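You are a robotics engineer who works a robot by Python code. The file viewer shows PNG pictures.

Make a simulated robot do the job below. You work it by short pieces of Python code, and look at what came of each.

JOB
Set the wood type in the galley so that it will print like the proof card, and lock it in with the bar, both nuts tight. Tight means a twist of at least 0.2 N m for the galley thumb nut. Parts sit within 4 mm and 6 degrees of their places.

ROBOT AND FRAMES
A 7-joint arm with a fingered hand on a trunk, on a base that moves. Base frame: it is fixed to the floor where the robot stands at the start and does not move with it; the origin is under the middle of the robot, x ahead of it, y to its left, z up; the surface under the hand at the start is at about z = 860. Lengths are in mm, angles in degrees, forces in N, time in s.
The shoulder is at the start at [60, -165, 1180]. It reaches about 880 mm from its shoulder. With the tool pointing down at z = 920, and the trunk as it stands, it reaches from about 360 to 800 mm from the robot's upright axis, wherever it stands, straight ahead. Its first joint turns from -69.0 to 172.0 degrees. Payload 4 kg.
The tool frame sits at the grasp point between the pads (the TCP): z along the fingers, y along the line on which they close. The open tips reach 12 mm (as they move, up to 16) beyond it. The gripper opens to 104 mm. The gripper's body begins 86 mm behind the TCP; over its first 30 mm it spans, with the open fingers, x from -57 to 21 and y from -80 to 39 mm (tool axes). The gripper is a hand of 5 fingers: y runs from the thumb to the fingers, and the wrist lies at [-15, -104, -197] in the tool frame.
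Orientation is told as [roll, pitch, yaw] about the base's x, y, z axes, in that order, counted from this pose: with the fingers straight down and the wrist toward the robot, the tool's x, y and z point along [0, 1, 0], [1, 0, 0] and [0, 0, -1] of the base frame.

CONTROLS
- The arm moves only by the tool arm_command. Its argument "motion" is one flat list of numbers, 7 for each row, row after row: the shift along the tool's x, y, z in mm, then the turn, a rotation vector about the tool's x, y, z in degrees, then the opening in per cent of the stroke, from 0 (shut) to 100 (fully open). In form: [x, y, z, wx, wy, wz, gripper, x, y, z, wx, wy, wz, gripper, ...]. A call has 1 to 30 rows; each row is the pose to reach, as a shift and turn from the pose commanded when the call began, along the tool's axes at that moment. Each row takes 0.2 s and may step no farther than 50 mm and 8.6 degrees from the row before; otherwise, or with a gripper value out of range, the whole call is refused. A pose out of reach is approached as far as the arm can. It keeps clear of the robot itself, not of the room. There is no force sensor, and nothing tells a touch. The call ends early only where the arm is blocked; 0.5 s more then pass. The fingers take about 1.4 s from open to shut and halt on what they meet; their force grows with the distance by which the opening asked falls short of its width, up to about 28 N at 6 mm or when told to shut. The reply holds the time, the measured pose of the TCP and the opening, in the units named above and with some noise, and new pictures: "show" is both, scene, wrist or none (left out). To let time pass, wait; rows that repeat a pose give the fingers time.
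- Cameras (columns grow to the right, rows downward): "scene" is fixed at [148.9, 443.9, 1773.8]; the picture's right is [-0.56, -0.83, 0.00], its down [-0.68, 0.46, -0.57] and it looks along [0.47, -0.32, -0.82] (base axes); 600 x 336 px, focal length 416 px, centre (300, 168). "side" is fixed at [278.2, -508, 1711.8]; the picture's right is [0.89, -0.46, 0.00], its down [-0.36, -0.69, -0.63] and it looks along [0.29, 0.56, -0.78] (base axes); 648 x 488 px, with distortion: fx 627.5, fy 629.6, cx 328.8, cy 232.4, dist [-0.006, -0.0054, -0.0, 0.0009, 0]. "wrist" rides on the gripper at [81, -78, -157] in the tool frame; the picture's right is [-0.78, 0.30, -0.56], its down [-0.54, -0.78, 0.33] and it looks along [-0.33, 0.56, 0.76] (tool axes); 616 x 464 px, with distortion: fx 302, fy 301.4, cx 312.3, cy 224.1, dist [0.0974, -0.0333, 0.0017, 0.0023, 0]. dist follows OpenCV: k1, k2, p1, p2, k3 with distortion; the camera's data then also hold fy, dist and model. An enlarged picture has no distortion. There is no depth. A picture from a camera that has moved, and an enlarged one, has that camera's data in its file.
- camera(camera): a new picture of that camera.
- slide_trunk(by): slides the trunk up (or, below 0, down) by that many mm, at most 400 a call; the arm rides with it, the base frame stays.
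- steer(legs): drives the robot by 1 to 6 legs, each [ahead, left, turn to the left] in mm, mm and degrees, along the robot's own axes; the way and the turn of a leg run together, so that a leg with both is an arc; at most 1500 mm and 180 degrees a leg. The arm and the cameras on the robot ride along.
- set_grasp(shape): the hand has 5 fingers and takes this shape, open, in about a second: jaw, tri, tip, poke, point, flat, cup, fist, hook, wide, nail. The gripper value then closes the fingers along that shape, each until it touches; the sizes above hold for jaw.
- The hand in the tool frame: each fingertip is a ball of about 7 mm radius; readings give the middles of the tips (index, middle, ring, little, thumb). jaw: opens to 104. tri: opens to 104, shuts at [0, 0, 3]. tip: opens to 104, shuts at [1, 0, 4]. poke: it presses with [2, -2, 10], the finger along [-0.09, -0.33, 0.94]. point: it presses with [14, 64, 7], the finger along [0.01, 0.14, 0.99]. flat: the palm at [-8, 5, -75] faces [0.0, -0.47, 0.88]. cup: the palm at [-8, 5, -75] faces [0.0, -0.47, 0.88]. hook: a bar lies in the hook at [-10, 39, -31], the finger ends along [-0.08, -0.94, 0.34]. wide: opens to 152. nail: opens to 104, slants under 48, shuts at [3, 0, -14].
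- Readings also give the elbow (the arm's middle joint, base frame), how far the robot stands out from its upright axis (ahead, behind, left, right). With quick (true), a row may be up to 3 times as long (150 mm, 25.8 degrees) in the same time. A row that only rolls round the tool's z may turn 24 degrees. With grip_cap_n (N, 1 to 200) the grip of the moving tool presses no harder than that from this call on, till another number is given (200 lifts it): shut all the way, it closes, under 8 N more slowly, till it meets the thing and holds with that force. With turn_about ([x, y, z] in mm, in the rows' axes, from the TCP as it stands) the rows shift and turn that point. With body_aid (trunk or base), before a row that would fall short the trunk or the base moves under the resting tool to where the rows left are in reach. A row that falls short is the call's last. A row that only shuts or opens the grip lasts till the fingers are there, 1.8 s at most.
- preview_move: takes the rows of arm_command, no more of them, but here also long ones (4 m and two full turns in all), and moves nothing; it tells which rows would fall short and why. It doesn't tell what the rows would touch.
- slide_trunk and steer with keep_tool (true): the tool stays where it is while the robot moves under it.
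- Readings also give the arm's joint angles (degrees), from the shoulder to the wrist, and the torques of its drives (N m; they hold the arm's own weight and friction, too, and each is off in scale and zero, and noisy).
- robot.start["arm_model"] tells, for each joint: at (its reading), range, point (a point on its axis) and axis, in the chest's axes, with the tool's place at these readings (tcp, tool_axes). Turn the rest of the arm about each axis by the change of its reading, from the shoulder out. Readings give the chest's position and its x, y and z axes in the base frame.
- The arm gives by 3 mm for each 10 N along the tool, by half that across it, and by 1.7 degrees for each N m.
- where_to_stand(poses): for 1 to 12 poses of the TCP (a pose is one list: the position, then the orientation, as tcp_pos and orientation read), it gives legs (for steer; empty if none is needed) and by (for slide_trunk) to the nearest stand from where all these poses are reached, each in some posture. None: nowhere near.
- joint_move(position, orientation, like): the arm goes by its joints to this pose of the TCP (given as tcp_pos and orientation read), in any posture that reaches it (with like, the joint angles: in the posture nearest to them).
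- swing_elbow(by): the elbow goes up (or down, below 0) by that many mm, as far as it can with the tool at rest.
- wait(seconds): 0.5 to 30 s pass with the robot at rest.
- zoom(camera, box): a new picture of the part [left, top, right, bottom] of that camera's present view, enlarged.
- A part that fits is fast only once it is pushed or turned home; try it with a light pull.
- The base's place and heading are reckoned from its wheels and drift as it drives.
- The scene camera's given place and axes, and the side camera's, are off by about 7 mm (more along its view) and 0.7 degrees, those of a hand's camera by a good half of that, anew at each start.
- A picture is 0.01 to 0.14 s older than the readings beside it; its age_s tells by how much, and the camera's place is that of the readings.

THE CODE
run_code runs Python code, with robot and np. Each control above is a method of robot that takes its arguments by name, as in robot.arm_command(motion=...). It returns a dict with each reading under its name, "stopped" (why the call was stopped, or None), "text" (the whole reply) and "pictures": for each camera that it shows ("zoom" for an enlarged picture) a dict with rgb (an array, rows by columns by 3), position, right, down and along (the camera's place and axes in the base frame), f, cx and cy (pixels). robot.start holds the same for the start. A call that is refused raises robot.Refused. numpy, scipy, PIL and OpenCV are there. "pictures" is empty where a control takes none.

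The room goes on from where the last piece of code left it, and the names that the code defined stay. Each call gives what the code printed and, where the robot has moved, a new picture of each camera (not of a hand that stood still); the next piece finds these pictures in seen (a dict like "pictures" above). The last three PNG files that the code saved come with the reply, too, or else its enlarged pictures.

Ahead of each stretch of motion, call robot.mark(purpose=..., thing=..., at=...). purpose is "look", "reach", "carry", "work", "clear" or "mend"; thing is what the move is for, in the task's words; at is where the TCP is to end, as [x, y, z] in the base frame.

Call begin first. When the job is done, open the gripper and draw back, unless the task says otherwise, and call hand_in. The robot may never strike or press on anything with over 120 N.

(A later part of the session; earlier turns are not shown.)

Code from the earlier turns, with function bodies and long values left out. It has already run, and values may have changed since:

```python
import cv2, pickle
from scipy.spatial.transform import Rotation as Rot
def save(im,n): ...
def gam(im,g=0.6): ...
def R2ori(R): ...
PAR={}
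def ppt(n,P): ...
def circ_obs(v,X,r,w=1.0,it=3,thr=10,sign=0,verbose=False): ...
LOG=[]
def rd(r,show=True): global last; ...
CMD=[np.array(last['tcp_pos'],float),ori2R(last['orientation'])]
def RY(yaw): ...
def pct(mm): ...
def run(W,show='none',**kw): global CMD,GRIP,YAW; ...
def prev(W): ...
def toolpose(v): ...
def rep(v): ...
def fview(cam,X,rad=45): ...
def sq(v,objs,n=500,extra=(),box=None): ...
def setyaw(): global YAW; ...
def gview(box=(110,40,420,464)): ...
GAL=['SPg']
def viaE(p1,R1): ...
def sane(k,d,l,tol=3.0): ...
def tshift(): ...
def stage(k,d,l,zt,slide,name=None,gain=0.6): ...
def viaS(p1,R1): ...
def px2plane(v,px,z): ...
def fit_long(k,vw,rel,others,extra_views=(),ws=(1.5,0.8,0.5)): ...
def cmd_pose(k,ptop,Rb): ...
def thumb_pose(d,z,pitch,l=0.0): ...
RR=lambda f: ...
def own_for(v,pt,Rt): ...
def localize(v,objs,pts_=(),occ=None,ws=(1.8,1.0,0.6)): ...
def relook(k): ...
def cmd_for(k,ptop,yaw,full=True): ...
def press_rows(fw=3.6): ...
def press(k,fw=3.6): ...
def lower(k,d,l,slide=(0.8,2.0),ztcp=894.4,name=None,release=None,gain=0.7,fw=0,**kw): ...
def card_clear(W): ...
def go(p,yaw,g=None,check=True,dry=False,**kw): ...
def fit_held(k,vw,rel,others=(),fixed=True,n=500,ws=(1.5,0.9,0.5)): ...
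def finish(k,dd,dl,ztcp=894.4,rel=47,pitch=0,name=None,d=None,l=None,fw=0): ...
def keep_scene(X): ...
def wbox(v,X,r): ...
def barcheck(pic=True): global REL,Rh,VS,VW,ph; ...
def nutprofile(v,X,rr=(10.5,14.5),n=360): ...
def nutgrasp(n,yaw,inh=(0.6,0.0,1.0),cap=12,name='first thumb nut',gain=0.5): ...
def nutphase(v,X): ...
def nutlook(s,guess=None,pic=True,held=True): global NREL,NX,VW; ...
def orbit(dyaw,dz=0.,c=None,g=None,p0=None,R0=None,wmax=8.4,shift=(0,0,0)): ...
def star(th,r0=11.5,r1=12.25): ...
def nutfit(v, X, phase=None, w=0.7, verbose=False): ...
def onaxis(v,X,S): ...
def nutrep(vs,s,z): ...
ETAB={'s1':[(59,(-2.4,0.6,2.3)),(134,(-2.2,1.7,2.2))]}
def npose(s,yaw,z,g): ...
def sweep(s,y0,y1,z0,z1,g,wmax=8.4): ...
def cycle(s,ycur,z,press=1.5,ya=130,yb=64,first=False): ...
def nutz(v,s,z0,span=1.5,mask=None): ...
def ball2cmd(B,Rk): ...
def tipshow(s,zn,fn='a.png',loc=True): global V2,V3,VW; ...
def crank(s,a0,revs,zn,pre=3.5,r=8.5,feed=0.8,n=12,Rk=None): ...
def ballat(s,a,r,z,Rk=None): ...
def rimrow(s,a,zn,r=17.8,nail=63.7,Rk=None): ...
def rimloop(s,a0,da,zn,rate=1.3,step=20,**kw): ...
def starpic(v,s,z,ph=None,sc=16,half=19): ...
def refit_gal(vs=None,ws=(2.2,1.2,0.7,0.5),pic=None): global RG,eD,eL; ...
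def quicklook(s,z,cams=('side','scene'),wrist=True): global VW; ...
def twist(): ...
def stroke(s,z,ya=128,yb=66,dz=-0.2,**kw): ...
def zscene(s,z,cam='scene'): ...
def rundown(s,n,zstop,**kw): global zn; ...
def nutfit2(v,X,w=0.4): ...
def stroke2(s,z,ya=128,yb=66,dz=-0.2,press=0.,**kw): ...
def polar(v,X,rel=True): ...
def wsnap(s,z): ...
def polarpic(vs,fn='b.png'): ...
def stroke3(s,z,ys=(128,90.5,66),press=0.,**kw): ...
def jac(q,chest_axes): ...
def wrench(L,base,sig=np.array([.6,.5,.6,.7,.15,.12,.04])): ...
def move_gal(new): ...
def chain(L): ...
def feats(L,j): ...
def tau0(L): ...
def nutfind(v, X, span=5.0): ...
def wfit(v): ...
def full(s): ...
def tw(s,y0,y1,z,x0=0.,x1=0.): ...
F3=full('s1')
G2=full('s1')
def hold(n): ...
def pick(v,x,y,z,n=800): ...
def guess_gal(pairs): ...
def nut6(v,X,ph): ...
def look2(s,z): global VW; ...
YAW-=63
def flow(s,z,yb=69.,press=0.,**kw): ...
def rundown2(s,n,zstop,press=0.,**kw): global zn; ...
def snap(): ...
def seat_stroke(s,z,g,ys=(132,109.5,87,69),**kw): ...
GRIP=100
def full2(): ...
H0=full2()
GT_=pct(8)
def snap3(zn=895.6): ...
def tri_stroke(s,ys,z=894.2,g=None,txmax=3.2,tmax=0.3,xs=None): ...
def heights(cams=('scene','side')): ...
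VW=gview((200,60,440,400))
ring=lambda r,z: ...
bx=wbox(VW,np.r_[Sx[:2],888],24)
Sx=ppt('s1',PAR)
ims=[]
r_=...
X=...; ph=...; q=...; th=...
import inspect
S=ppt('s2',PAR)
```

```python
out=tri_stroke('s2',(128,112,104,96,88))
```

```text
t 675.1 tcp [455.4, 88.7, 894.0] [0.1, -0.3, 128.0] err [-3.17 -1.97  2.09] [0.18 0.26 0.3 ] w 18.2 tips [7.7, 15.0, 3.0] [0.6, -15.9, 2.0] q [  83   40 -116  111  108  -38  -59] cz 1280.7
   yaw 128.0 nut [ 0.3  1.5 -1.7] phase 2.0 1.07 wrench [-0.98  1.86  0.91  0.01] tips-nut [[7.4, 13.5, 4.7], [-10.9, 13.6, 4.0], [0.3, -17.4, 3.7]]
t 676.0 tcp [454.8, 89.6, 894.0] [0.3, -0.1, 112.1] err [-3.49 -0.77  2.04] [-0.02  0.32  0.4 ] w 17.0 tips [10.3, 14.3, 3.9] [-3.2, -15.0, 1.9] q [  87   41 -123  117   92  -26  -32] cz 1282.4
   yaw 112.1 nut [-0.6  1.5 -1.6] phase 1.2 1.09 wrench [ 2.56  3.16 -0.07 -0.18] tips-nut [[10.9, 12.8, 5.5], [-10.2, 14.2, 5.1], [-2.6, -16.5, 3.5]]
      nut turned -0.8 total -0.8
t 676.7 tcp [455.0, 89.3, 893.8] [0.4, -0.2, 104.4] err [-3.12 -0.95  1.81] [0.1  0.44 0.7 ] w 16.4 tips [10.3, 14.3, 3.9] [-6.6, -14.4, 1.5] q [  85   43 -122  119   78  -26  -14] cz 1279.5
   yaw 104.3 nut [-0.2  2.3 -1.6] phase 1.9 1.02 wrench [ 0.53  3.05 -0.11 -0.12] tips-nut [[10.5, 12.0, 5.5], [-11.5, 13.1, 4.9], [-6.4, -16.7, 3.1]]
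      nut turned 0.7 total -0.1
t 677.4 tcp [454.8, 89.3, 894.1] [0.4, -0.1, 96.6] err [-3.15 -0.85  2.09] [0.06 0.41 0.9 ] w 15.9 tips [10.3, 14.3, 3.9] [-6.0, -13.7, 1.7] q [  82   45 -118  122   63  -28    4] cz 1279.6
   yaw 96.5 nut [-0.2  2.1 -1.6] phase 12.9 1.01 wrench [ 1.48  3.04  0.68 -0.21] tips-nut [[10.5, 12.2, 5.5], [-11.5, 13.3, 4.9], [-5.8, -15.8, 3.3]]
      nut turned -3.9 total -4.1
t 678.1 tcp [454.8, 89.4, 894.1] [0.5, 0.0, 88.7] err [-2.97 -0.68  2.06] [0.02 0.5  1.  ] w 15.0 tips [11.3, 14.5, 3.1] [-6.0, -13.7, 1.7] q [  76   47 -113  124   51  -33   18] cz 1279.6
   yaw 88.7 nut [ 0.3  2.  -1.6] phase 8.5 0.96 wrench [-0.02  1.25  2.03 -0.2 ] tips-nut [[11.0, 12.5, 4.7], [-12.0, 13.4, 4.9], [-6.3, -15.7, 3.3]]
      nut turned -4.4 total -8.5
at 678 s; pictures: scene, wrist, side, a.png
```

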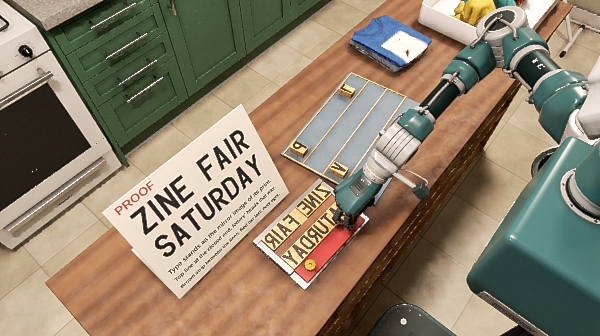

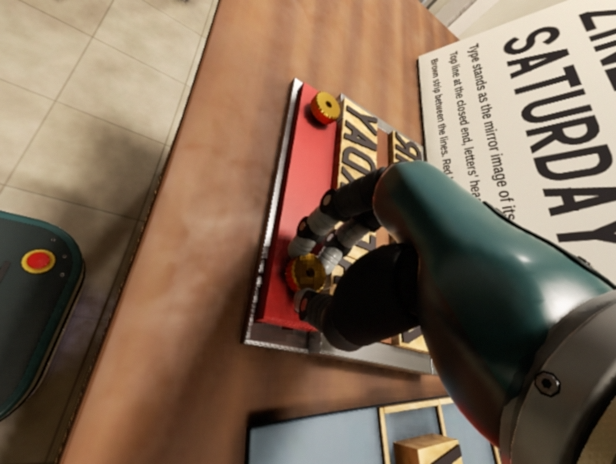

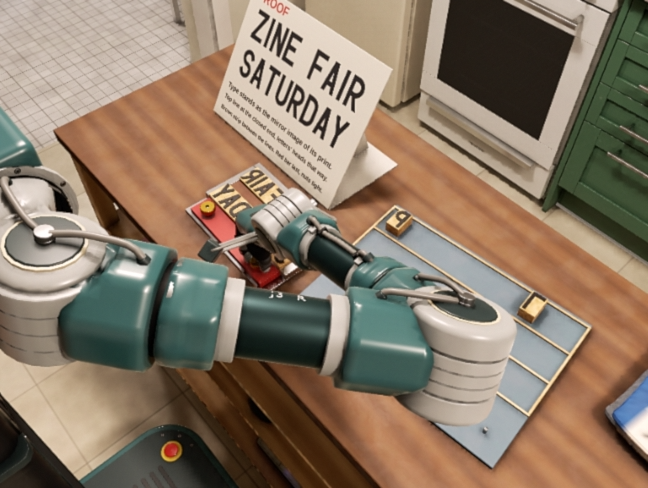

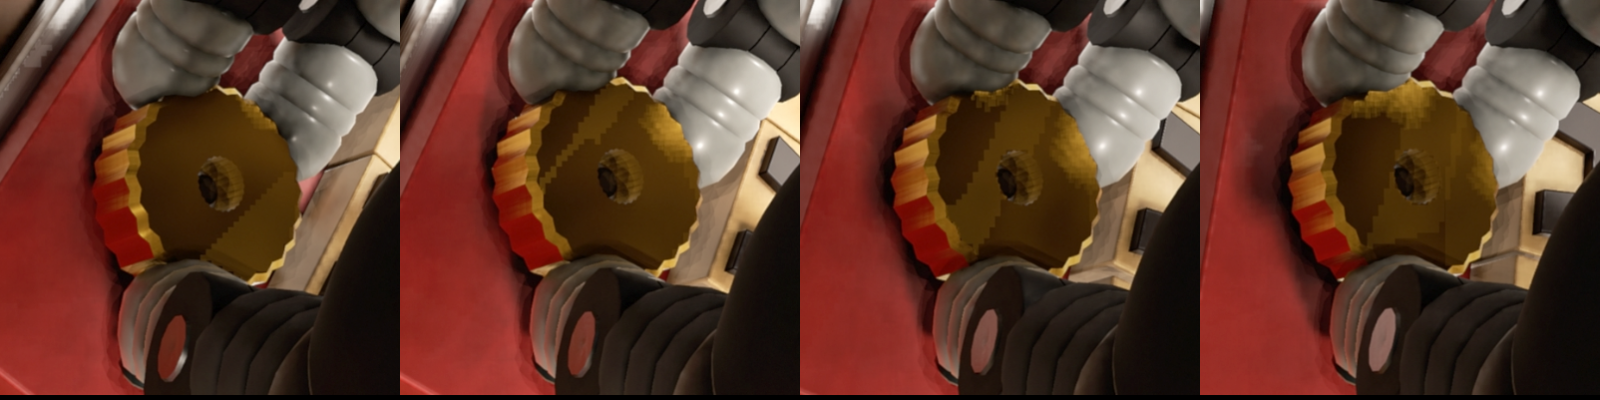

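```python
print({k:round(float(v),2) for k,v in PAR.items() if '.' not in k})
prev([npose('s2',y,894.2,GT_) for y in (84,80,76,72,68,64,60)])
prev([npose('s2',y,894.2,GT_) for y in np.arange(96,170,8)])
```

```text
{'zt': 867.68, 'zb': 888.5, 'L': 41.98, 'W': 25.94, 'WI': 13.89, 'WS': 23.89, 'zsp': 881.26, 'zstrip': 881.22, 'zbar': 879.39, 'Lst': 207.93, 'Wst': 21.35, 'Lbar': 209.34, 'Wbar': 39.2, 'zg': 867.26, 'zw': 881.12, 'gW': 105.59, 'gT': 12.78, 'gD': 105.73, 'gF': 150.87, 'gx': 563.31, 'gy': 193.57, 'gyaw': 12.91, 'zs': 891.58, 'sD': 127.69, 'sW': 75.04, 'znut': 883.43, 'hb': 75.06, 'hbo': 0.02, 'zf': 867.75}
at 678 s; pictures: scene, wrist, side
```

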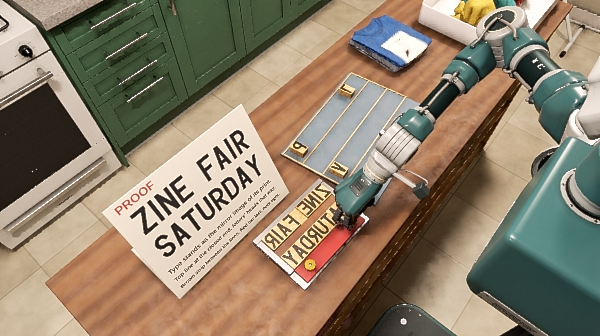

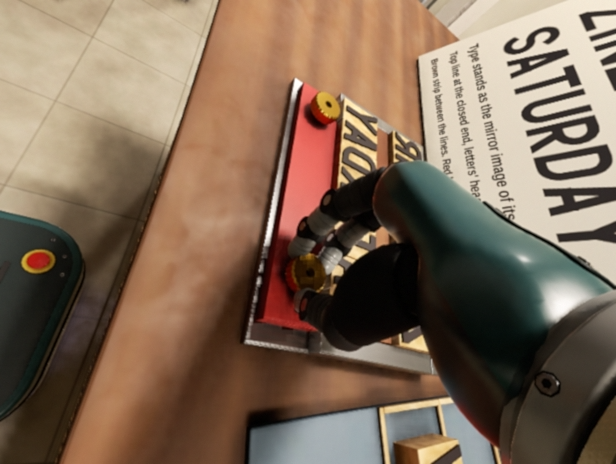

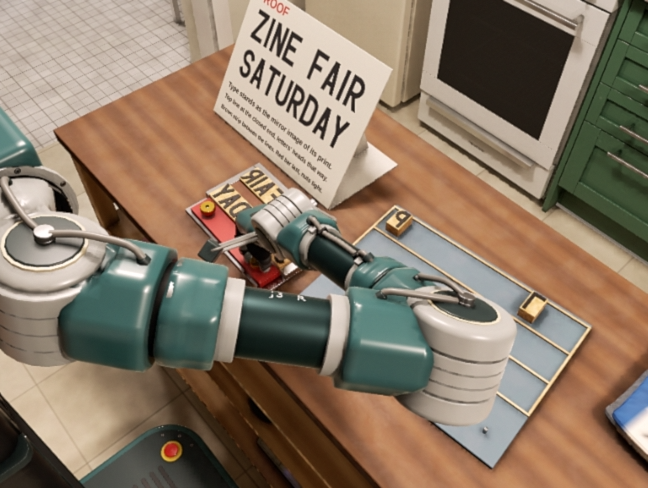

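```python
print(prev([npose('s2',y,894.2,GT_) for y in (84,80,76,72,68,64,60)]))
print(prev([npose('s2',y,894.2,GT_) for y in np.arange(96,170,8)]))
```

```text
every row is in reach
fingertips at the last pose, as now bent (base frame): [[451.0, 108.0, 891.0], [471.0, 98.0, 891.0], [473.0, 74.0, 959.0], [483.0, 66.0, 965.0], [452.0, 75.0, 892.0]]
every row is in reach
fingertips at the last pose, as now bent (base frame): [[439.0, 84.0, 891.0], [443.0, 106.0, 891.0], [465.0, 115.0, 959.0], [469.0, 127.0, 965.0], [470.0, 95.0, 892.0]]
at 678 s; pictures: scene, wrist, side
```

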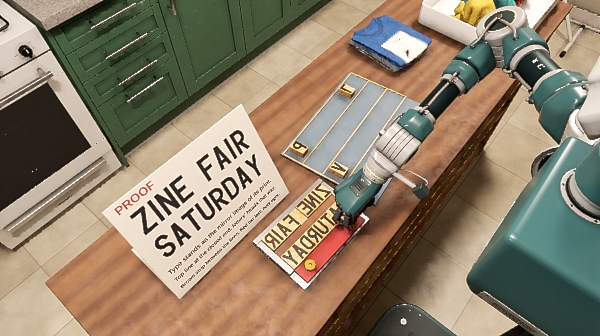

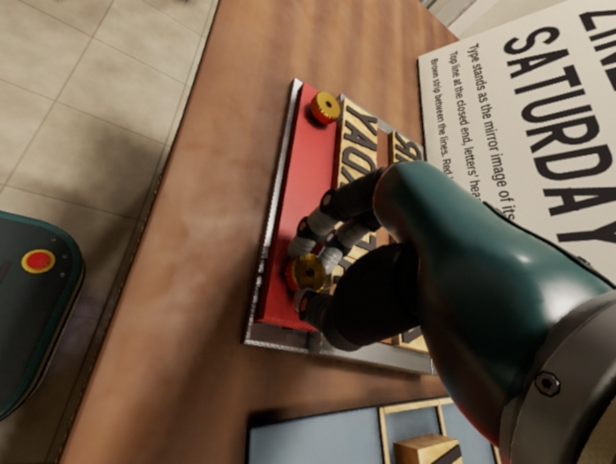

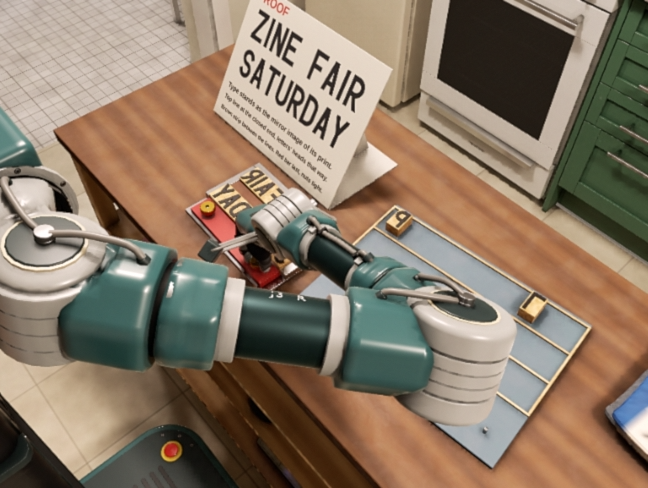

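```python
NC=np.array([-0.8,1.3,0])
ETAB['s2']=[(69,(-2.0,0.6,2.1)),(132,(-2.0,0.3,2.3)),(145,(-2.0,0.3,2.3))]
robot.mark(purpose='work',thing='second thumb nut',at=[float(S[0]),float(S[1]),893.0])
out=tri_stroke('s2',(140,100,92),tmax=0.33)
```

```text
t 682.3 tcp [455.4, 88.6, 893.1] [0.0, -0.3, 140.1] err [-2.7  -1.55  1.2 ] [0.19 0.23 0.4 ] w 18.6 tips [9.4, 14.2, 2.4] [-0.3, -16.3, 2.4] q [  81   37 -113  108  113  -47  -73] cz 1279.8
   yaw 140.2 nut [-0.8  2.  -1.7] phase 8.1 1.07 wrench [-2.15  2.2   1.77 -0.07] tips-nut [[10.2, 12.2, 4.1], [-9.9, 14.1, 4.5], [0.5, -18.3, 4.1]]
t 683.8 tcp [452.6, 88.6, 893.7] [0.6, 0.1, 100.7] err [-4.45 -1.42  1.7 ] [-0.2   0.57  1.  ] w 17.3 tips [9.2, 11.8, 2.2] [-6.2, -15.1, 0.7] q [  84   44 -120  121   70  -27   -5] cz 1281.2
   yaw 100.7 nut [-3.   2.2 -1.6] phase 7.0 1.02 wrench [ 2.34  2.35  1.25 -0.19] tips-nut [[12.2, 9.6, 3.8], [-6.2, 15.9, 4.2], [-3.2, -17.3, 2.3]]
      nut turned -1.1 total -1.1
t 684.6 tcp [454.3, 89.7, 895.4] [0.1, 0.1, 92.6] err [-2.56 -0.38  3.37] [-0.1  0.1  0.9] w 17.1 tips [10.0, 13.1, 1.6] [-6.4, -14.8, 2.0] q [  78   46 -115  123   56  -32   11] cz 1281.2
   yaw 92.8 nut [-1.8  1.8 -1.6] phase 6.8 1.03 wrench [ 1.63  2.69  0.07 -0.29] tips-nut [[11.8, 11.3, 3.2], [-6.2, 14.4, 4.7], [-4.6, -16.6, 3.6]]
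      nut turned -0.3 total -1.3
at 685 s; pictures: scene, wrist, side, a.png
```

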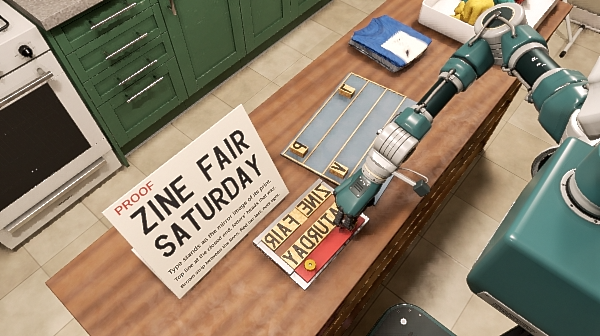

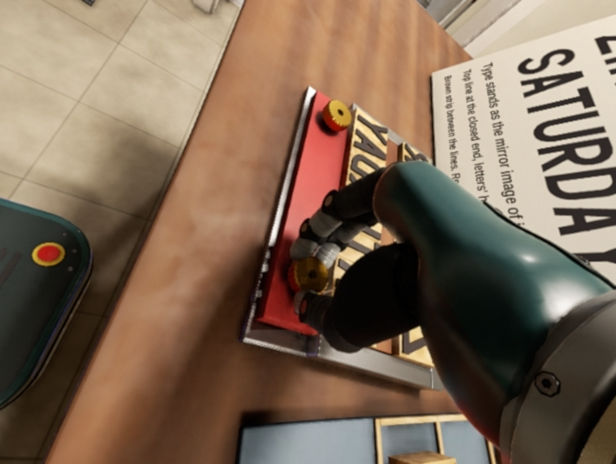

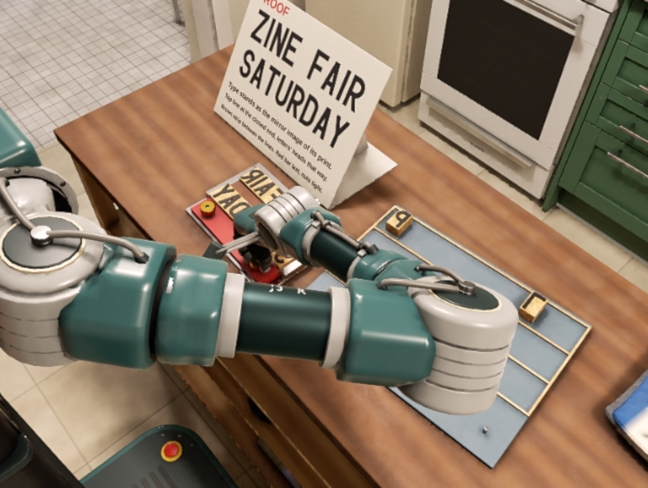

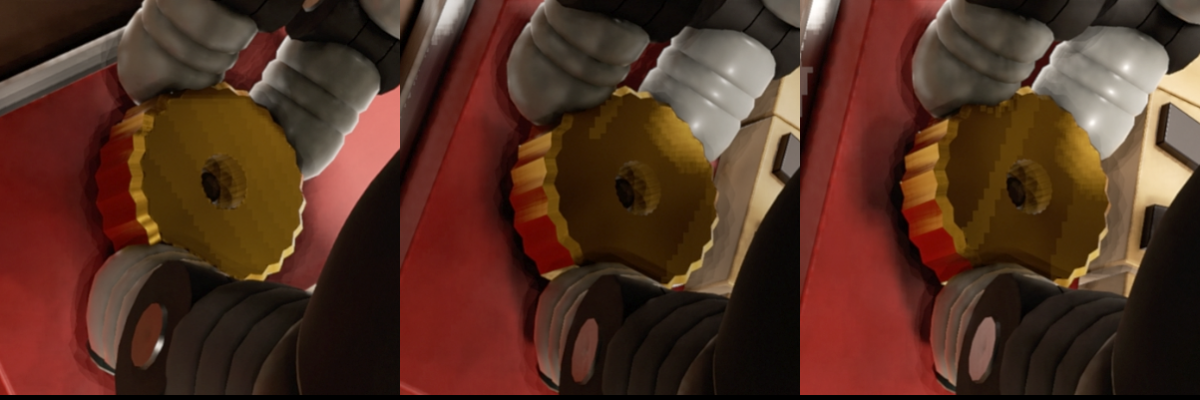

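```python
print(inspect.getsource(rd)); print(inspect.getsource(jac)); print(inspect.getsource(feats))
import time
def many(n=40):
    Ls=[]
    for i in range(n):
        r=robot.camera(camera='scene'); Ls.append({k:r[k] for k in ('t','joint torques','joint angles','chest axes','fingertips','tcp_pos','orientation','gripper_width') if k in r})
    return Ls
t0=time.time(); A_=many(6); print(time.time()-t0)
for L in A_: print(L['t'],L['joint torques'],L['joint angles'],L['fingertips'][0],L['fingertips'][1],L['fingertips'][4],L['orientation'])
```

```text
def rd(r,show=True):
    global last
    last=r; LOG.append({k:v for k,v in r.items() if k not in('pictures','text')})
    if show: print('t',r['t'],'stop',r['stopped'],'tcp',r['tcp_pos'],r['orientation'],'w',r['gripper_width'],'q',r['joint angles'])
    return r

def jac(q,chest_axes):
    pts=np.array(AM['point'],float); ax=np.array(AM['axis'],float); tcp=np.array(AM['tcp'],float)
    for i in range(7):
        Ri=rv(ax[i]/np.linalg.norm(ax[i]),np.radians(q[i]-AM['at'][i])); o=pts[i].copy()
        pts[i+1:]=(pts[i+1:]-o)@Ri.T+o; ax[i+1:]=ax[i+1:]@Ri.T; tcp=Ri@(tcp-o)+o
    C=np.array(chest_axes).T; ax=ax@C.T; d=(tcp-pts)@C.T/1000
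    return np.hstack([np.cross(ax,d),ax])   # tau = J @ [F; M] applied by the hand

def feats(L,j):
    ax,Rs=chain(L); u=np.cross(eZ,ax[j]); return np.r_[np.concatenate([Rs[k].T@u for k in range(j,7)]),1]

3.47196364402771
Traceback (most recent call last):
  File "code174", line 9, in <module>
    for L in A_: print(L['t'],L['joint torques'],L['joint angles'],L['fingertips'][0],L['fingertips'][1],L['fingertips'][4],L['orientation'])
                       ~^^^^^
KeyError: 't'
at 685 s; pictures: none, as the robot has not moved
```

```python
print(A_[0]); r=robot.camera(camera='scene'); print(r.keys()); print(r['text'])
r=robot.preview_move(motion=[0,0,0,0,0,0,GRIP]); print(r.keys())
```

```text
{}
dict_keys(['stopped', 'text', 'taken', 'pictures'])
taken
dict_keys(['stopped', 'text', 'every row is in reach', 'fingertips at the last pose, as now bent (base frame)', 'pictures'])
at 685 s; pictures: scene, wrist, side
```

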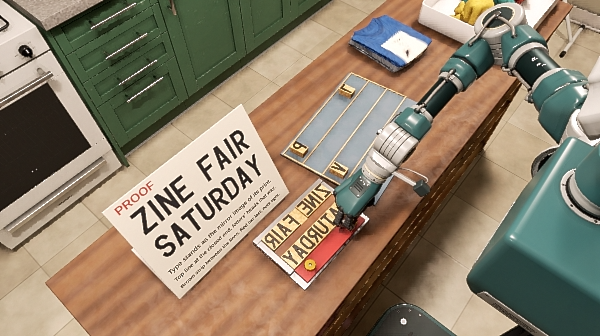

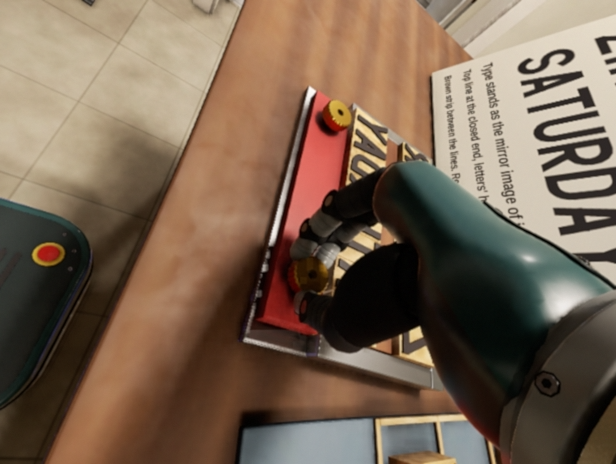

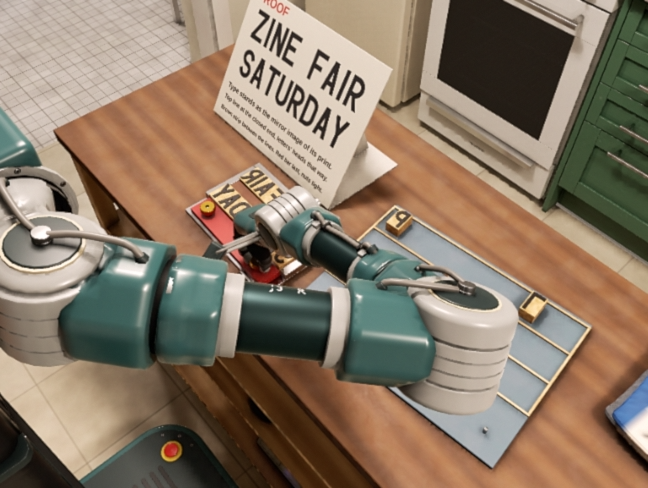

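```python
v0=full2()
run([(CMD[0],CMD[1],pct(30))])
v1=full2()
print('spring back: pos (tool axes)',v0.R.T@(v0.p-v1.p),'rot (base)',np.degrees(Rot.from_matrix(v0.R@v1.R.T).as_rotvec()))
print('dtau',np.array(v0.L['joint torques'])-np.array(v1.L['joint torques']),'dq',np.array(v0.L['joint angles'])-np.array(v1.L['joint angles']))
print(wrench(v0.L,np.array(v1.L['joint torques'])))
print(last['fingertips'])
a=snap3()
save(np.hstack([v0.im,v1.im]),'a.png')
```

```text
loc n 225 in 143 med 0.119 own [ 0.73  1.53 -1.12  0.06  0.14 -0.08] sd [0.07 0.04 0.13 0.03 0.05 0.02]
   yaw 92.7 nut in tool [-2.65  2.55 -0.02] phase 6.7 q 0.95 rel 4.0
   vs cmd [-3.09  0.27  1.67] [-0.1   0.35  1.  ] wrench [ 1.63  2.69  0.07 -0.29] tips-nut [[12.6, 10.6, 1.6], [-5.4, 13.7, 3.1], [-3.8, -17.3, 2.0]]
t 686.6 tcp [453.5, 90.3, 894.6] [0.3, 0.0, 91.8] err [-3.36  0.22  2.57] [-0.01  0.3   0.1 ] w 30.0 tips [8.5, 21.8, 3.8] [0.3, -23.2, 4.1] q [  78   47 -114  124   55  -32   12] cz 1281.2
loc n 216 in 131 med 0.107 own [ 0.59  1.07 -0.81 -0.18  0.01 -0.11] sd [0.07 0.04 0.13 0.04 0.05 0.03]
   yaw 91.9 nut in tool [-1.52  1.87 -0.01] phase 7.2 q 1.02 rel 5.3
   vs cmd [-2.22  0.88  2.21] [-0.07  0.25  0.19] wrench [ 0.85  0.95 -1.73 -0.06] tips-nut [[10.0, 19.9, 3.8], [-7.2, 20.0, 3.9], [1.8, -25.1, 4.1]]
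spring back: pos (tool axes) [ 0.89 -0.57  0.55] rot (base) [-0.03  0.1   0.82]
dtau [ 0.81  0.28  1.08 -0.05 -0.07  0.55  0.19] dq [ 0.4 -0.2 -0.6 -0.2  0.9  0.3 -1.1]
(array([ 0.77,  1.7 ,  1.86,  0.03,  0.  , -0.23]), array([0.82, 1.28, 1.81, 0.1 , 0.1 , 0.09]))
[[8.5, 21.8, 3.8], [-8.7, 21.9, 3.9], [-24.7, -7.1, -56.2], [-35.8, -9.4, -62.2], [0.3, -23.2, 4.1]]
   yaw 92.0 nut [-0.7  1.  -1.6] phase 8.0 1.07 wrench [ 0.85  0.95 -1.73 -0.06] tips-nut [[9.2, 20.8, 5.4], [-8.0, 20.9, 5.5], [1.0, -24.2, 5.7]]
at 687 s; pictures: scene, wrist, side, a.png
```

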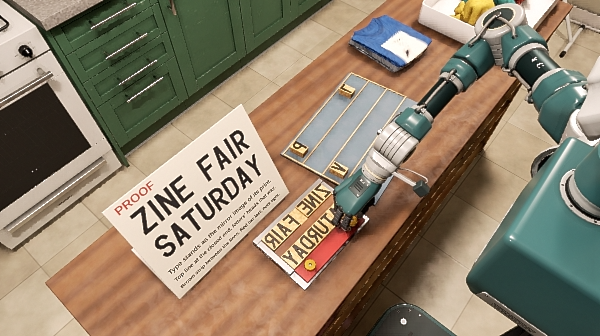

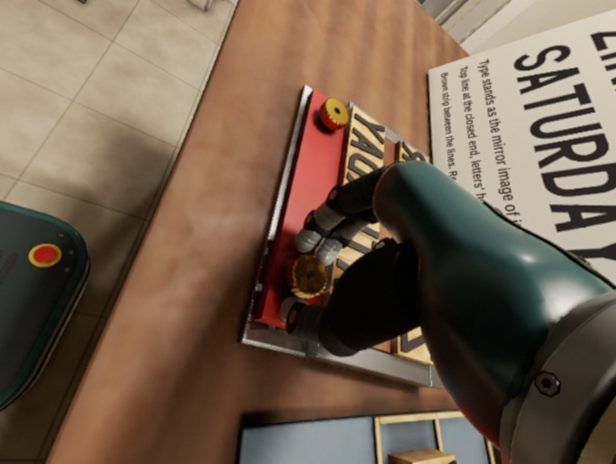

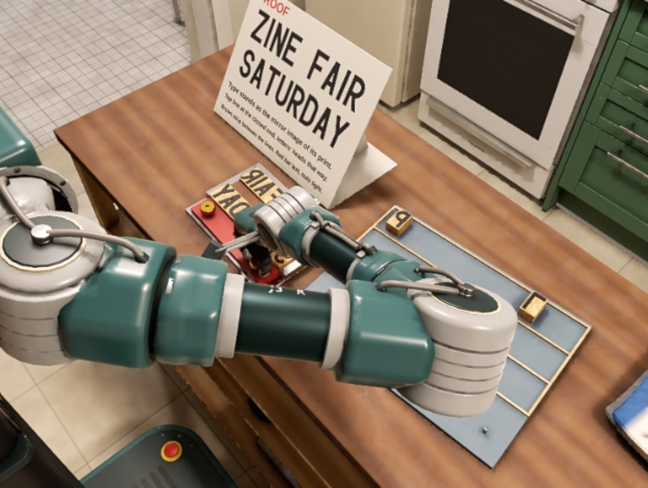

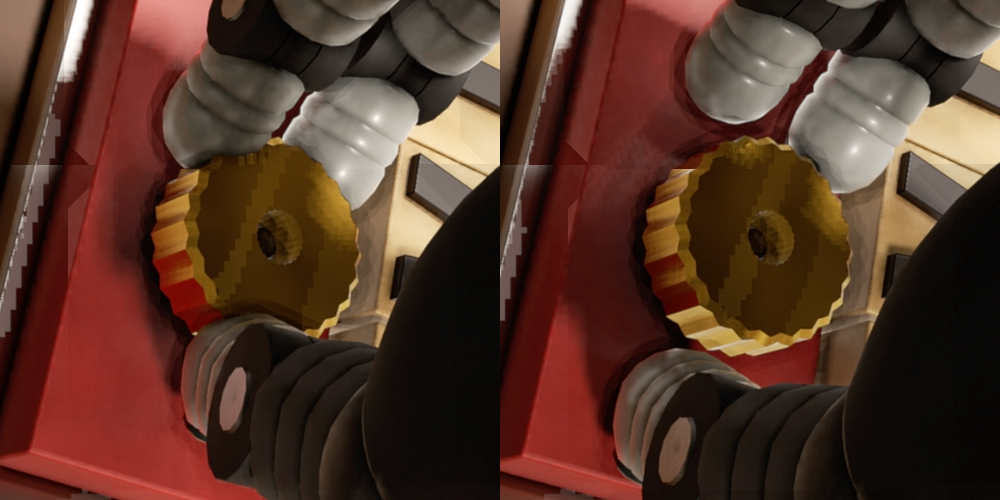

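```python
J=jac(v0.L['joint angles'],v0.L['chest axes'])
dp=v0.R.T@(v0.p-v1.p); F=-v0.R@(dp/np.array([.15,.15,.3])); M=-np.degrees(Rot.from_matrix(v0.R@v1.R.T).as_rotvec())/1.7
print(F,M); print('pred',J@np.r_[F,M]); print('pred M only',J@np.r_[0*F,M])
print('obs ',np.array(v0.L['joint torques'])-np.array(v1.L['joint torques']))
print(J.round(3))
for L in LOG[-40:]:
    if 'joint torques' in L:
        d=np.array(L['joint torques'])-tau0(L); print(L['t'],L['orientation'],L['gripper_width'],L.get('shape'),d.round(2),wrench(L,tau0(L))[0].round(2)[[0,1,2,5]])
```

```text
[5.78 4.07 1.79] [ 0.02 -0.06 -0.48]
pred [ 3.14  0.54  3.23 -2.39 -0.78  0.62  0.2 ]
pred M only [ 0.06  0.47  0.11 -0.41  0.13 -0.05  0.35]
obs  [ 0.81  0.28  1.08 -0.05 -0.07  0.55  0.19]
[[ 0.37  0.1   0.29  0.26 -0.97 -0.  ]
 [ 0.24 -0.32 -0.03 -0.2  -0.05 -0.98]
 [ 0.24  0.29  0.32  0.84 -0.53 -0.14]
 [-0.46  0.09  0.17  0.39  0.4   0.83]
 [-0.14 -0.02  0.   -0.14  0.92 -0.38]
 [-0.05  0.19  0.1   0.97  0.2   0.11]
 [-0.04  0.01  0.01 -0.03  0.6  -0.8 ]]
617.8 [0.3, -0.3, 68.6] 21.4 tip [-0.13  1.15 -0.11 -1.55  0.07 -0.45 -0.03] [ 1.16 -1.4  -1.38 -0.04]
622.4 [0.3, -0.3, 68.9] 20.8 tip [-0.46  1.02 -0.74 -1.3   0.25 -0.47 -0.08] [ 0.25 -1.97 -1.75  0.03]
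626.8 [0.4, -0.2, 68.8] 22.7 tip [-0.4   0.41  0.35  1.46  0.18  0.09  0.06] [-1.81 -2.14  3.42 -0.03]
630.5 [0.0, -0.3, 132.0] 23.0 tip [ 0.37  0.37  0.29 -0.71 -0.02  0.13  0.02] [ 0.93 -0.04  0.39 -0.06]
632.0 [0.1, -0.1, 109.7] 22.8 tip [ 0.72 -0.34  1.39  0.47  0.17  0.33 -0.  ] [-0.4   0.49  3.24  0.06]
633.0 [0.1, 0.1, 86.8] 22.5 tip [0.32 0.43 1.35 1.04 0.12 0.32 0.07] [-0.8  -1.26  4.48 -0.03]
634.0 [0.4, -0.1, 69.1] 22.5 tip [0.95 0.35 1.19 2.2  0.04 0.47 0.04] [-1.87 -2.35  7.29  0.04]
636.8 [0.1, -0.3, 131.8] 24.3 tip [-0.17 -0.77  0.06  0.33  0.11  0.3   0.03] [-0.76  1.85 -0.82 -0.04]
638.0 [0.2, -0.2, 109.5] 22.2 tip [-0.68 -0.8   0.64  0.42  0.24  0.21  0.05] [-1.49  1.49 -0.09  0.01]
640.3 [0.1, -0.3, 126.9] 60.9 tip [-0.51  0.05 -0.35 -0.04 -0.06 -0.01 -0.03] [-0.09  0.25 -1.38  0.02]
641.2 [0.1, -0.3, 126.9] 96.6 tri [-0.42 -0.13  0.01 -0.62  0.01  0.02 -0.03] [ 0.03  0.45 -0.95  0.02]
644.2 [0.1, -0.3, 126.9] 33.9 tri [-0.4  -0.54  0.29 -0.63  0.06 -0.02 -0.02] [-0.32  0.56 -0.57  0.05]
645.4 [0.2, -0.3, 126.8] 18.2 tri [ 0.39 -0.83  0.89  0.4   0.2   0.43  0.01] [-0.5   2.12  1.04 -0.  ]
646.0 [0.5, -0.2, 121.1] 17.2 tri [ 0.23 -0.75  1.35  1.79  0.33  0.71  0.08] [-1.44  3.01  2.08 -0.06]
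646.7 [0.3, -0.4, 115.2] 17.2 tri [ 0.89 -0.45  1.57  0.36  0.03  0.78 -0.  ] [ 0.55  2.9   1.64 -0.03]
647.7 [0.5, -0.1, 108.8] 17.5 tri [ 0.42 -0.44  1.06 -0.82 -0.08  0.43  0.02] [ 1.12  2.32 -0.56 -0.07]
651.7 [0.4, -0.1, 101.7] 18.1 tri [ 0.42 -0.42  0.97 -0.52  0.03  0.39 -0.02] [0.55 1.83 0.35 0.02]
655.0 [0.2, 0.3, 94.9] 17.9 tri [-0.41 -0.09  0.45  0.06  0.22  0.42  0.06] [-0.82  1.22  0.5  -0.02]
655.8 [0.3, 0.0, 88.1] 16.9 tri [-0.06 -0.64  0.7   0.42  0.11  0.36  0.02] [-0.7   1.2   0.83  0.04]
659.7 [0.1, -0.1, 128.0] 18.0 tri [-0.05 -1.32  0.37  1.94  0.47  0.1   0.08] [-2.78  1.34  1.95  0.03]
660.4 [0.2, -0.1, 119.9] 18.0 tri [-0.53 -1.19 -0.09  0.61  0.14  0.33 -0.  ] [-1.42  2.67 -1.59  0.03]
661.0 [0.1, -0.1, 112.0] 17.4 tri [-1.07 -0.87 -0.59  1.68  0.31 -0.02  0.11] [-2.99  0.63 -0.4  -0.01]
661.8 [0.0, -0.3, 103.9] 17.4 tri [-2.07 -0.56 -0.34  2.34  0.41  0.15  0.19] [-4.03  0.53 -0.31 -0.06]
662.6 [0.0, -0.2, 96.0] 17.7 tri [-2.06 -0.78 -0.68  2.58  0.53  0.13  0.23] [-4.59 -0.39  0.21 -0.09]
663.3 [-0.1, -0.1, 88.1] 18.2 tri [-1.44  0.13 -0.56  2.47  0.59  0.46  0.16] [-4.36 -1.69  3.16 -0.  ]
667.1 [0.0, -0.1, 128.0] 17.6 tri [-0.21 -0.98  0.67  1.05  0.3   0.38  0.07] [-1.56  2.28  0.51 -0.05]
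667.8 [0.2, -0.3, 119.9] 16.9 tri [-0.49 -0.32  0.65  0.73  0.09  0.37  0.04] [-0.7   1.94 -0.39 -0.05]
668.5 [0.1, -0.2, 112.1] 16.8 tri [-0.64 -1.14  0.57  1.06  0.23  0.25  0.17] [-2.1   1.85 -0.07 -0.11]
669.1 [0.3, 0.0, 103.9] 16.9 tri [-0.27 -0.55  1.18 -0.28  0.1   0.38  0.14] [-0.06  2.31 -0.54 -0.16]
670.5 [0.5, 0.0, 96.3] 17.3 tri [ 0.83  0.38  1.08 -0.11  0.11  0.4   0.11] [ 0.36  0.25  2.89 -0.11]
671.1 [0.3, -0.2, 88.3] 17.7 tri [ 1.53 -0.07  2.12 -1.07 -0.2   0.49  0.09] [ 2.22  2.27  2.04 -0.14]
675.1 [0.1, -0.3, 128.0] 18.2 tri [ 0.14 -0.95  0.74  0.59  0.23  0.31  0.02] [-0.98  1.86  0.91  0.01]
676.0 [0.3, -0.1, 112.1] 17.0 tri [ 1.37 -0.34  1.61 -1.4  -0.23  0.76  0.05] [ 2.56  3.16 -0.07 -0.18]
676.7 [0.4, -0.2, 104.4] 16.4 tri [-0.05 -0.51  1.79 -0.3  -0.01  0.59  0.09] [ 0.53  3.05 -0.11 -0.12]
677.4 [0.4, -0.1, 96.6] 15.9 tri [ 0.47  0.17  1.86 -1.08  0.    0.69  0.15] [ 1.48  3.04  0.68 -0.21]
678.1 [0.5, 0.0, 88.7] 15.0 tri [0.36 0.18 1.06 0.2  0.05 0.5  0.2 ] [-0.02  1.25  2.03 -0.2 ]
682.3 [0.0, -0.3, 140.1] 18.6 tri [-0.1  -1.19  1.08  1.68  0.5   0.34  0.1 ] [-2.15  2.2   1.77 -0.07]
683.8 [0.6, 0.1, 100.7] 17.3 tri [ 1.09  0.26  2.03 -1.16 -0.15  0.58  0.09] [ 2.34  2.35  1.25 -0.19]
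684.6 [0.1, 0.1, 92.6] 17.1 tri [ 0.32  0.46  1.37 -0.83 -0.17  0.51  0.2 ] [ 1.63  2.69  0.07 -0.29]
686.6 [0.3, 0.0, 91.8] 30.0 tri [-0.45  0.17  0.28 -0.8  -0.09 -0.04  0.01] [ 0.85  0.95 -1.73 -0.06]
at 687 s; pictures: none, as the robot has not moved
```

```python
def brisk(s,y0,y1,z=894.2,g=None,wmax=16.2,opened=True):
    g=GT_ if g is None else g; yb=YAW+0.3; W=[]
    if not opened: W.append((CMD[0],CMD[1],pct(30)))
    if abs(y0-yb)>1:
        n=int(np.ceil((y0-yb-5.2)/8.4)); a=np.r_[2.6,2.6+(y0-yb-5.2)*np.arange(1,n+1)/n]; W+=[npose(s,yb+x,z,pct(30)) for x in a]+[npose(s,y0,z,pct(30))]
    W.append(npose(s,y0,z,g)); run(W); setyaw(); a=snap3()
    run(sweep(s,y0,y1,z,z,g,wmax),quick=True); setyaw(); b=snap3()
    print('   nut turned',round((b.ph[0]-a.ph[0]+13)%15-13,1)); save(np.hstack([a.im,b.im]),'a.png'); return a,b
print(YAW)
robot.mark(purpose='work',thing='second thumb nut',at=[float(S[0]),float(S[1]),893.0])
a,b=brisk('s2',140,92)
```

```text
91.69999999999999
t 689.7 tcp [454.5, 89.4, 893.3] [0.2, -0.2, 139.7] err [-3.6  -0.75  1.4 ] [-0.02  0.28  0.  ] w 17.7 tips [7.6, 14.7, 3.7] [-1.8, -15.8, 2.2] q [  81   37 -113  108  112  -47  -72] cz 1279.2
   yaw 139.8 nut [-2.   2.6 -1.7] phase 8.0 1.01 wrench [-2.03  2.4   1.31  0.03] tips-nut [[9.6, 12.1, 5.4], [-9.0, 13.4, 4.1], [0.2, -18.4, 3.9]]
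t 690.9 tcp [450.7, 88.6, 892.9] [0.3, -0.1, 92.5] err [-6.16 -1.48  0.87] [0.09 0.3  0.8 ] w 16.4 tips [8.6, 11.7, 1.7] [-7.9, -14.6, 1.1] q [  76   47 -113  124   56  -32   10] cz 1280.5
   yaw 92.5 nut [-5.   2.9 -1.6] phase 6.6 0.98 wrench [ 2.93  4.01  0.56 -0.2 ] tips-nut [[13.6, 8.8, 3.3], [-5.3, 16.0, 4.1], [-2.9, -17.5, 2.7]]
   nut turned -1.4
at 691 s; pictures: scene, wrist, side, a.png
```

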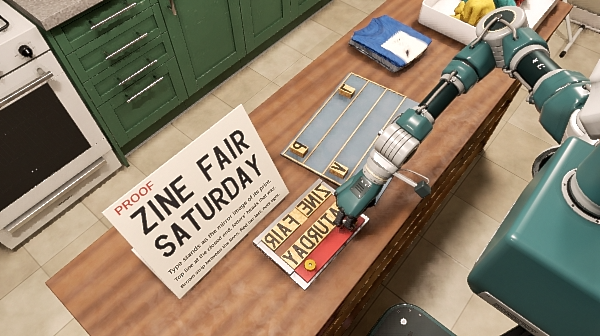

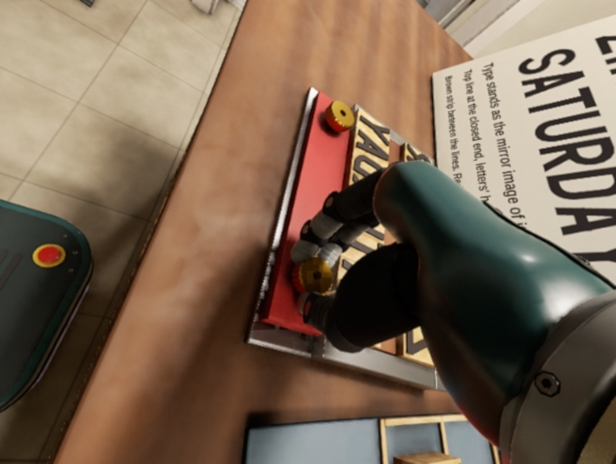

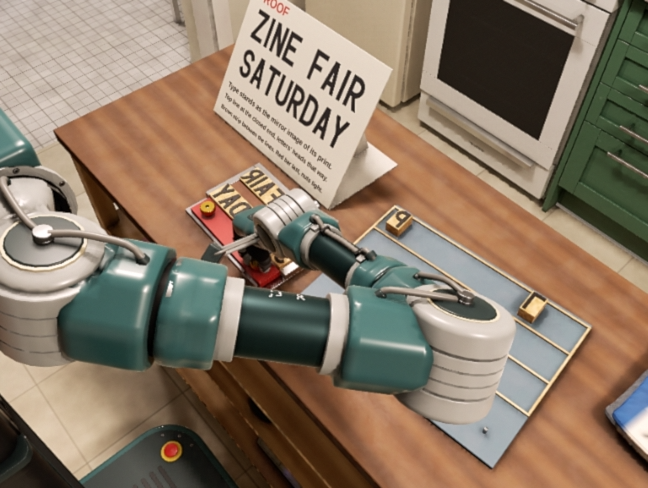

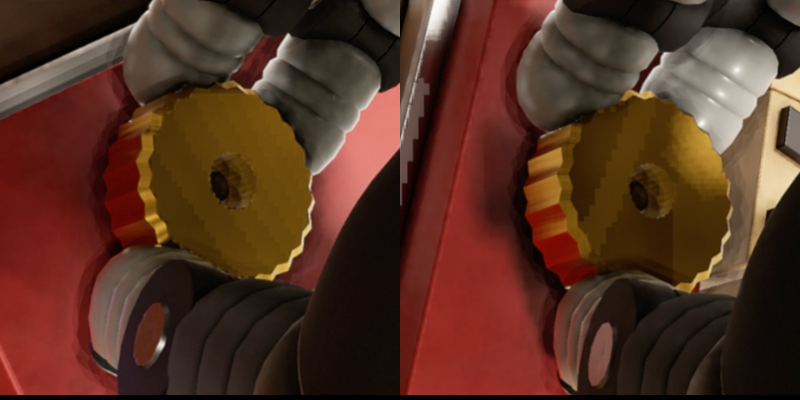

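```python
def full3(s,zn=895.5):
    v=gview((100,60,440,464))
    import io,contextlib
    with contextlib.redirect_stdout(io.StringIO()) as f: localize(v,GAL+['G'],[],occ=GAL+['G'])
    v.p,v.R=toolpose(v); v.X,ph,q=nutfind(v,np.r_[ppt(s,PAR)[:2],zn],1.6); v.ph=(ph,q); v.L=LOG[-1]; v.yaw=R2ori(v.R)[2]
    v.w=wrench(LOG[-1],tau0(LOG[-1]))[0]; t=np.array(last['fingertips'])[[0,1,4]]; v.c=v.R.T@(v.X-v.p); v.t=t-v.c
    v.dp=v.p-CMD[0]; v.dr=np.degrees(Rot.from_matrix(v.R@CMD[1].T).as_rotvec())
    print('  ',f.getvalue().strip()[:110])
    print('   yaw',round(v.yaw,1),'nut in tool',v.c.round(1),'off stud',(v.X-ppt(s,PAR))[:2].round(1),'PHASE rel gal',round((ph-PAR['gyaw'])%15,1),'q',round(q,2))
    print('   vs cmd',v.dp.round(1),v.dr.round(2),'F tool',(v.R.T@v.w[:3]).round(1),'Mz',v.w[5].round(2),'tips-nut',v.t.round(1).tolist(),'r',np.hypot(v.t[:,0],v.t[:,1]).round(1))
    v.im=sq(v,[],500,box=(250,215,360,325)); return v
va=full3('s2')
NC=np.array([0.6,0.2,0]); ZH=908.5
robot.mark(purpose='work',thing='second thumb nut',at=[float(S[0]),float(S[1]),904.0])
ys=[94.6,102,110,118,126,133,138,140]; zs=[897,902,906.5,909,909.5,909.3,908.8,ZH]; gs=[30,30,30,27,22,18,14,14]
W=[(CMD[0],CMD[1],pct(30))]+[npose('s2',y,z,pct(g)) for y,z,g in zip(ys,zs,gs)]
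run(W); setyaw(); vb=full3('s2'); save(np.hstack([va.im,vb.im]),'a.png')
```

```text
loc n 223 in 140 med 0.112 own [ 0.02  1.6  -0.31 -0.03 -0.04 -0.02] sd [0.07 0.04 0.13 0.03 0.05 0.02]
   yaw 92.5 nut in tool [-4.3  2.1 -3.1] off stud [-0.2  0.1] PHASE rel gal 8.7 q 1.02
   vs cmd [-5.7 -0.4  0.4] [0.08 0.43 0.82] F tool [-3.1  3.9 -0.6] Mz -0.2 tips-nut [[12.9, 9.6, 4.8], [-6.0, 16.8, 5.6], [-3.6, -16.7, 4.2]] r [16.  17.8 17.1]
t 694.0 tcp [456.4, 91.4, 907.6] [-0.3, 0.0, 139.9] err [-1.75 -0.52  1.4 ] [ 0.23 -0.19  0.2 ] w 12.9 tips [8.7, 13.9, 4.1] [0.6, -15.1, 3.9] q [  82   38 -111  109  112  -48  -71] cz 1280.1
   loc n 208 in 151 med 0.112 own [-0.21  1.24  0.19  0.12 -0.18  0.01] sd [0.06 0.09 0.2  0.06 0.07 0.03]
   yaw 139.9 nut in tool [ 1.2 -0.3 11.4] off stud [0.1 0.1] PHASE rel gal 9.0 q 0.96
   vs cmd [-1.9  1.1  0.7] [ 0.25 -0.12  0.23] F tool [ 0.1 -0.   0.4] Mz -0.05 tips-nut [[7.5, 14.2, -7.3], [-10.1, 14.5, -7.4], [-0.6, -14.8, -7.5]] r [16.1 17.6 14.8]
at 694 s; pictures: scene, wrist, side, a.png
```

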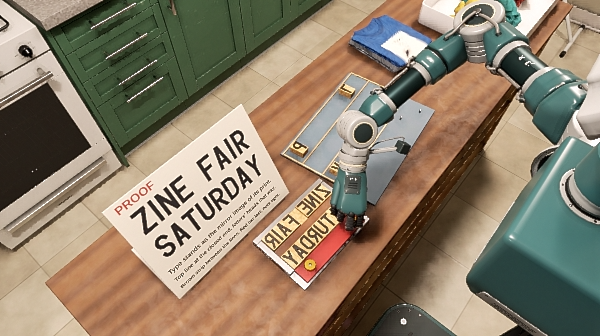

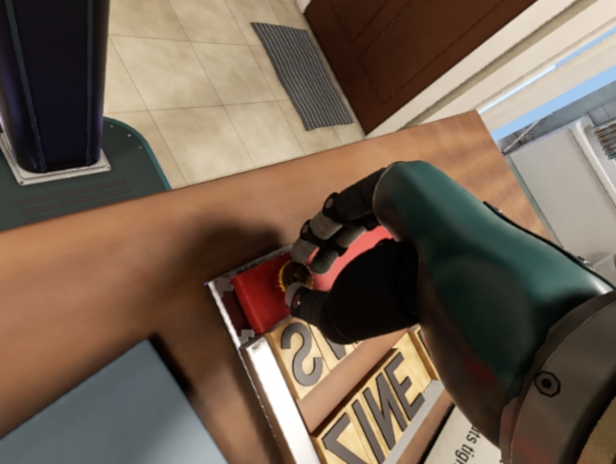

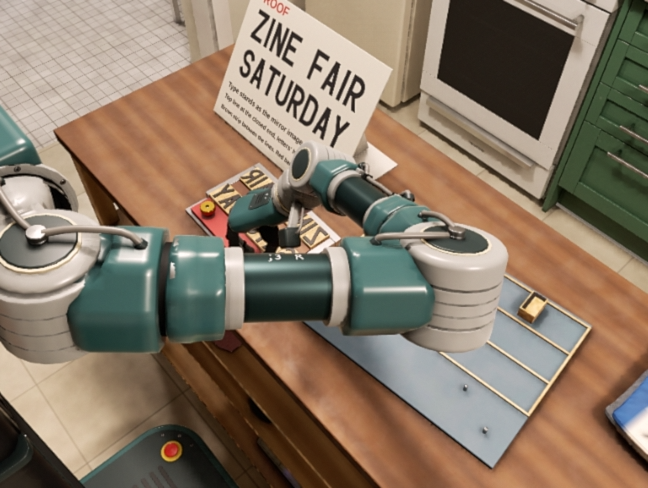

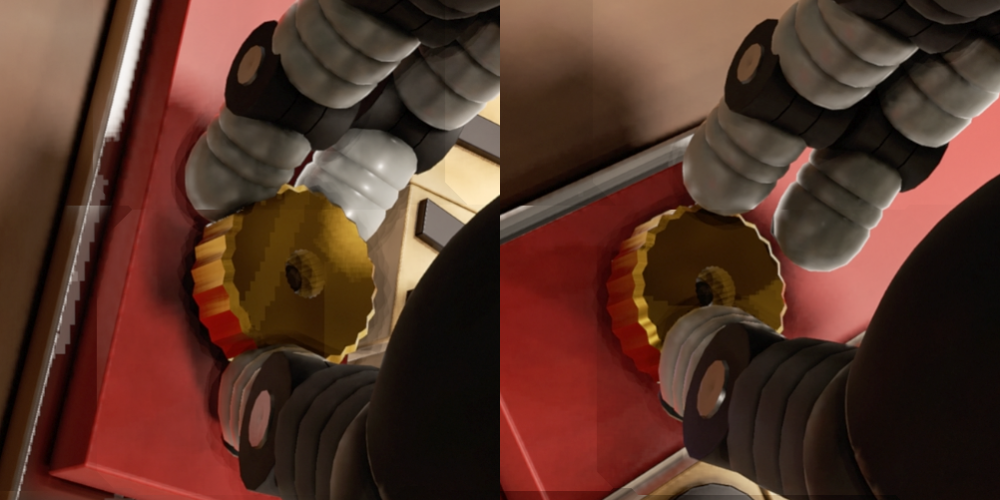

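```python
NC=np.array([-0.4,1.0,0]); GP=pct(10.5)
def ppose(s,yaw,z,g,off=(0,0)):
    p,R,g=npose(s,yaw,z,g); return (p+RY(yaw)@np.r_[off,0],R,g)
W=[ppose('s2',140,ZH,GP),ppose('s2',140,906,GP),ppose('s2',140,902.5,GP),ppose('s2',140,899.5,GP)]
run(W); setyaw(); vc=full3('s2'); save(np.hstack([vb.im,vc.im]),'a.png')
```

```text
t 695.3 tcp [453.9, 92.8, 905.2] [-0.4, -0.1, 139.8] err [-4.22  2.16  8.  ] [ 0.37 -0.18  0.1 ] w 10.8 tips [7.9, 12.4, 3.9] [0.1, -13.1, 2.8] q [  82   38 -112  108  112  -48  -71] cz 1282.2
   loc n 211 in 148 med 0.105 own [-0.25  1.28 -1.63  0.11 -0.02  0.06] sd [0.06 0.09 0.19 0.05 0.07 0.03]
   yaw 139.8 nut in tool [ 0.7 -1.7  9.2] off stud [0.1 0. ] PHASE rel gal 9.2 q 0.84
   vs cmd [-3.2  2.8  7.5] [ 0.43 -0.13  0.09] F tool [-2.8  0.  13.7] Mz -0.09 tips-nut [[7.2, 14.1, -5.3], [-9.8, 11.3, -7.2], [-0.6, -11.4, -6.4]] r [15.8 15.  11.5]
at 695 s; pictures: scene, wrist, side, a.png
```

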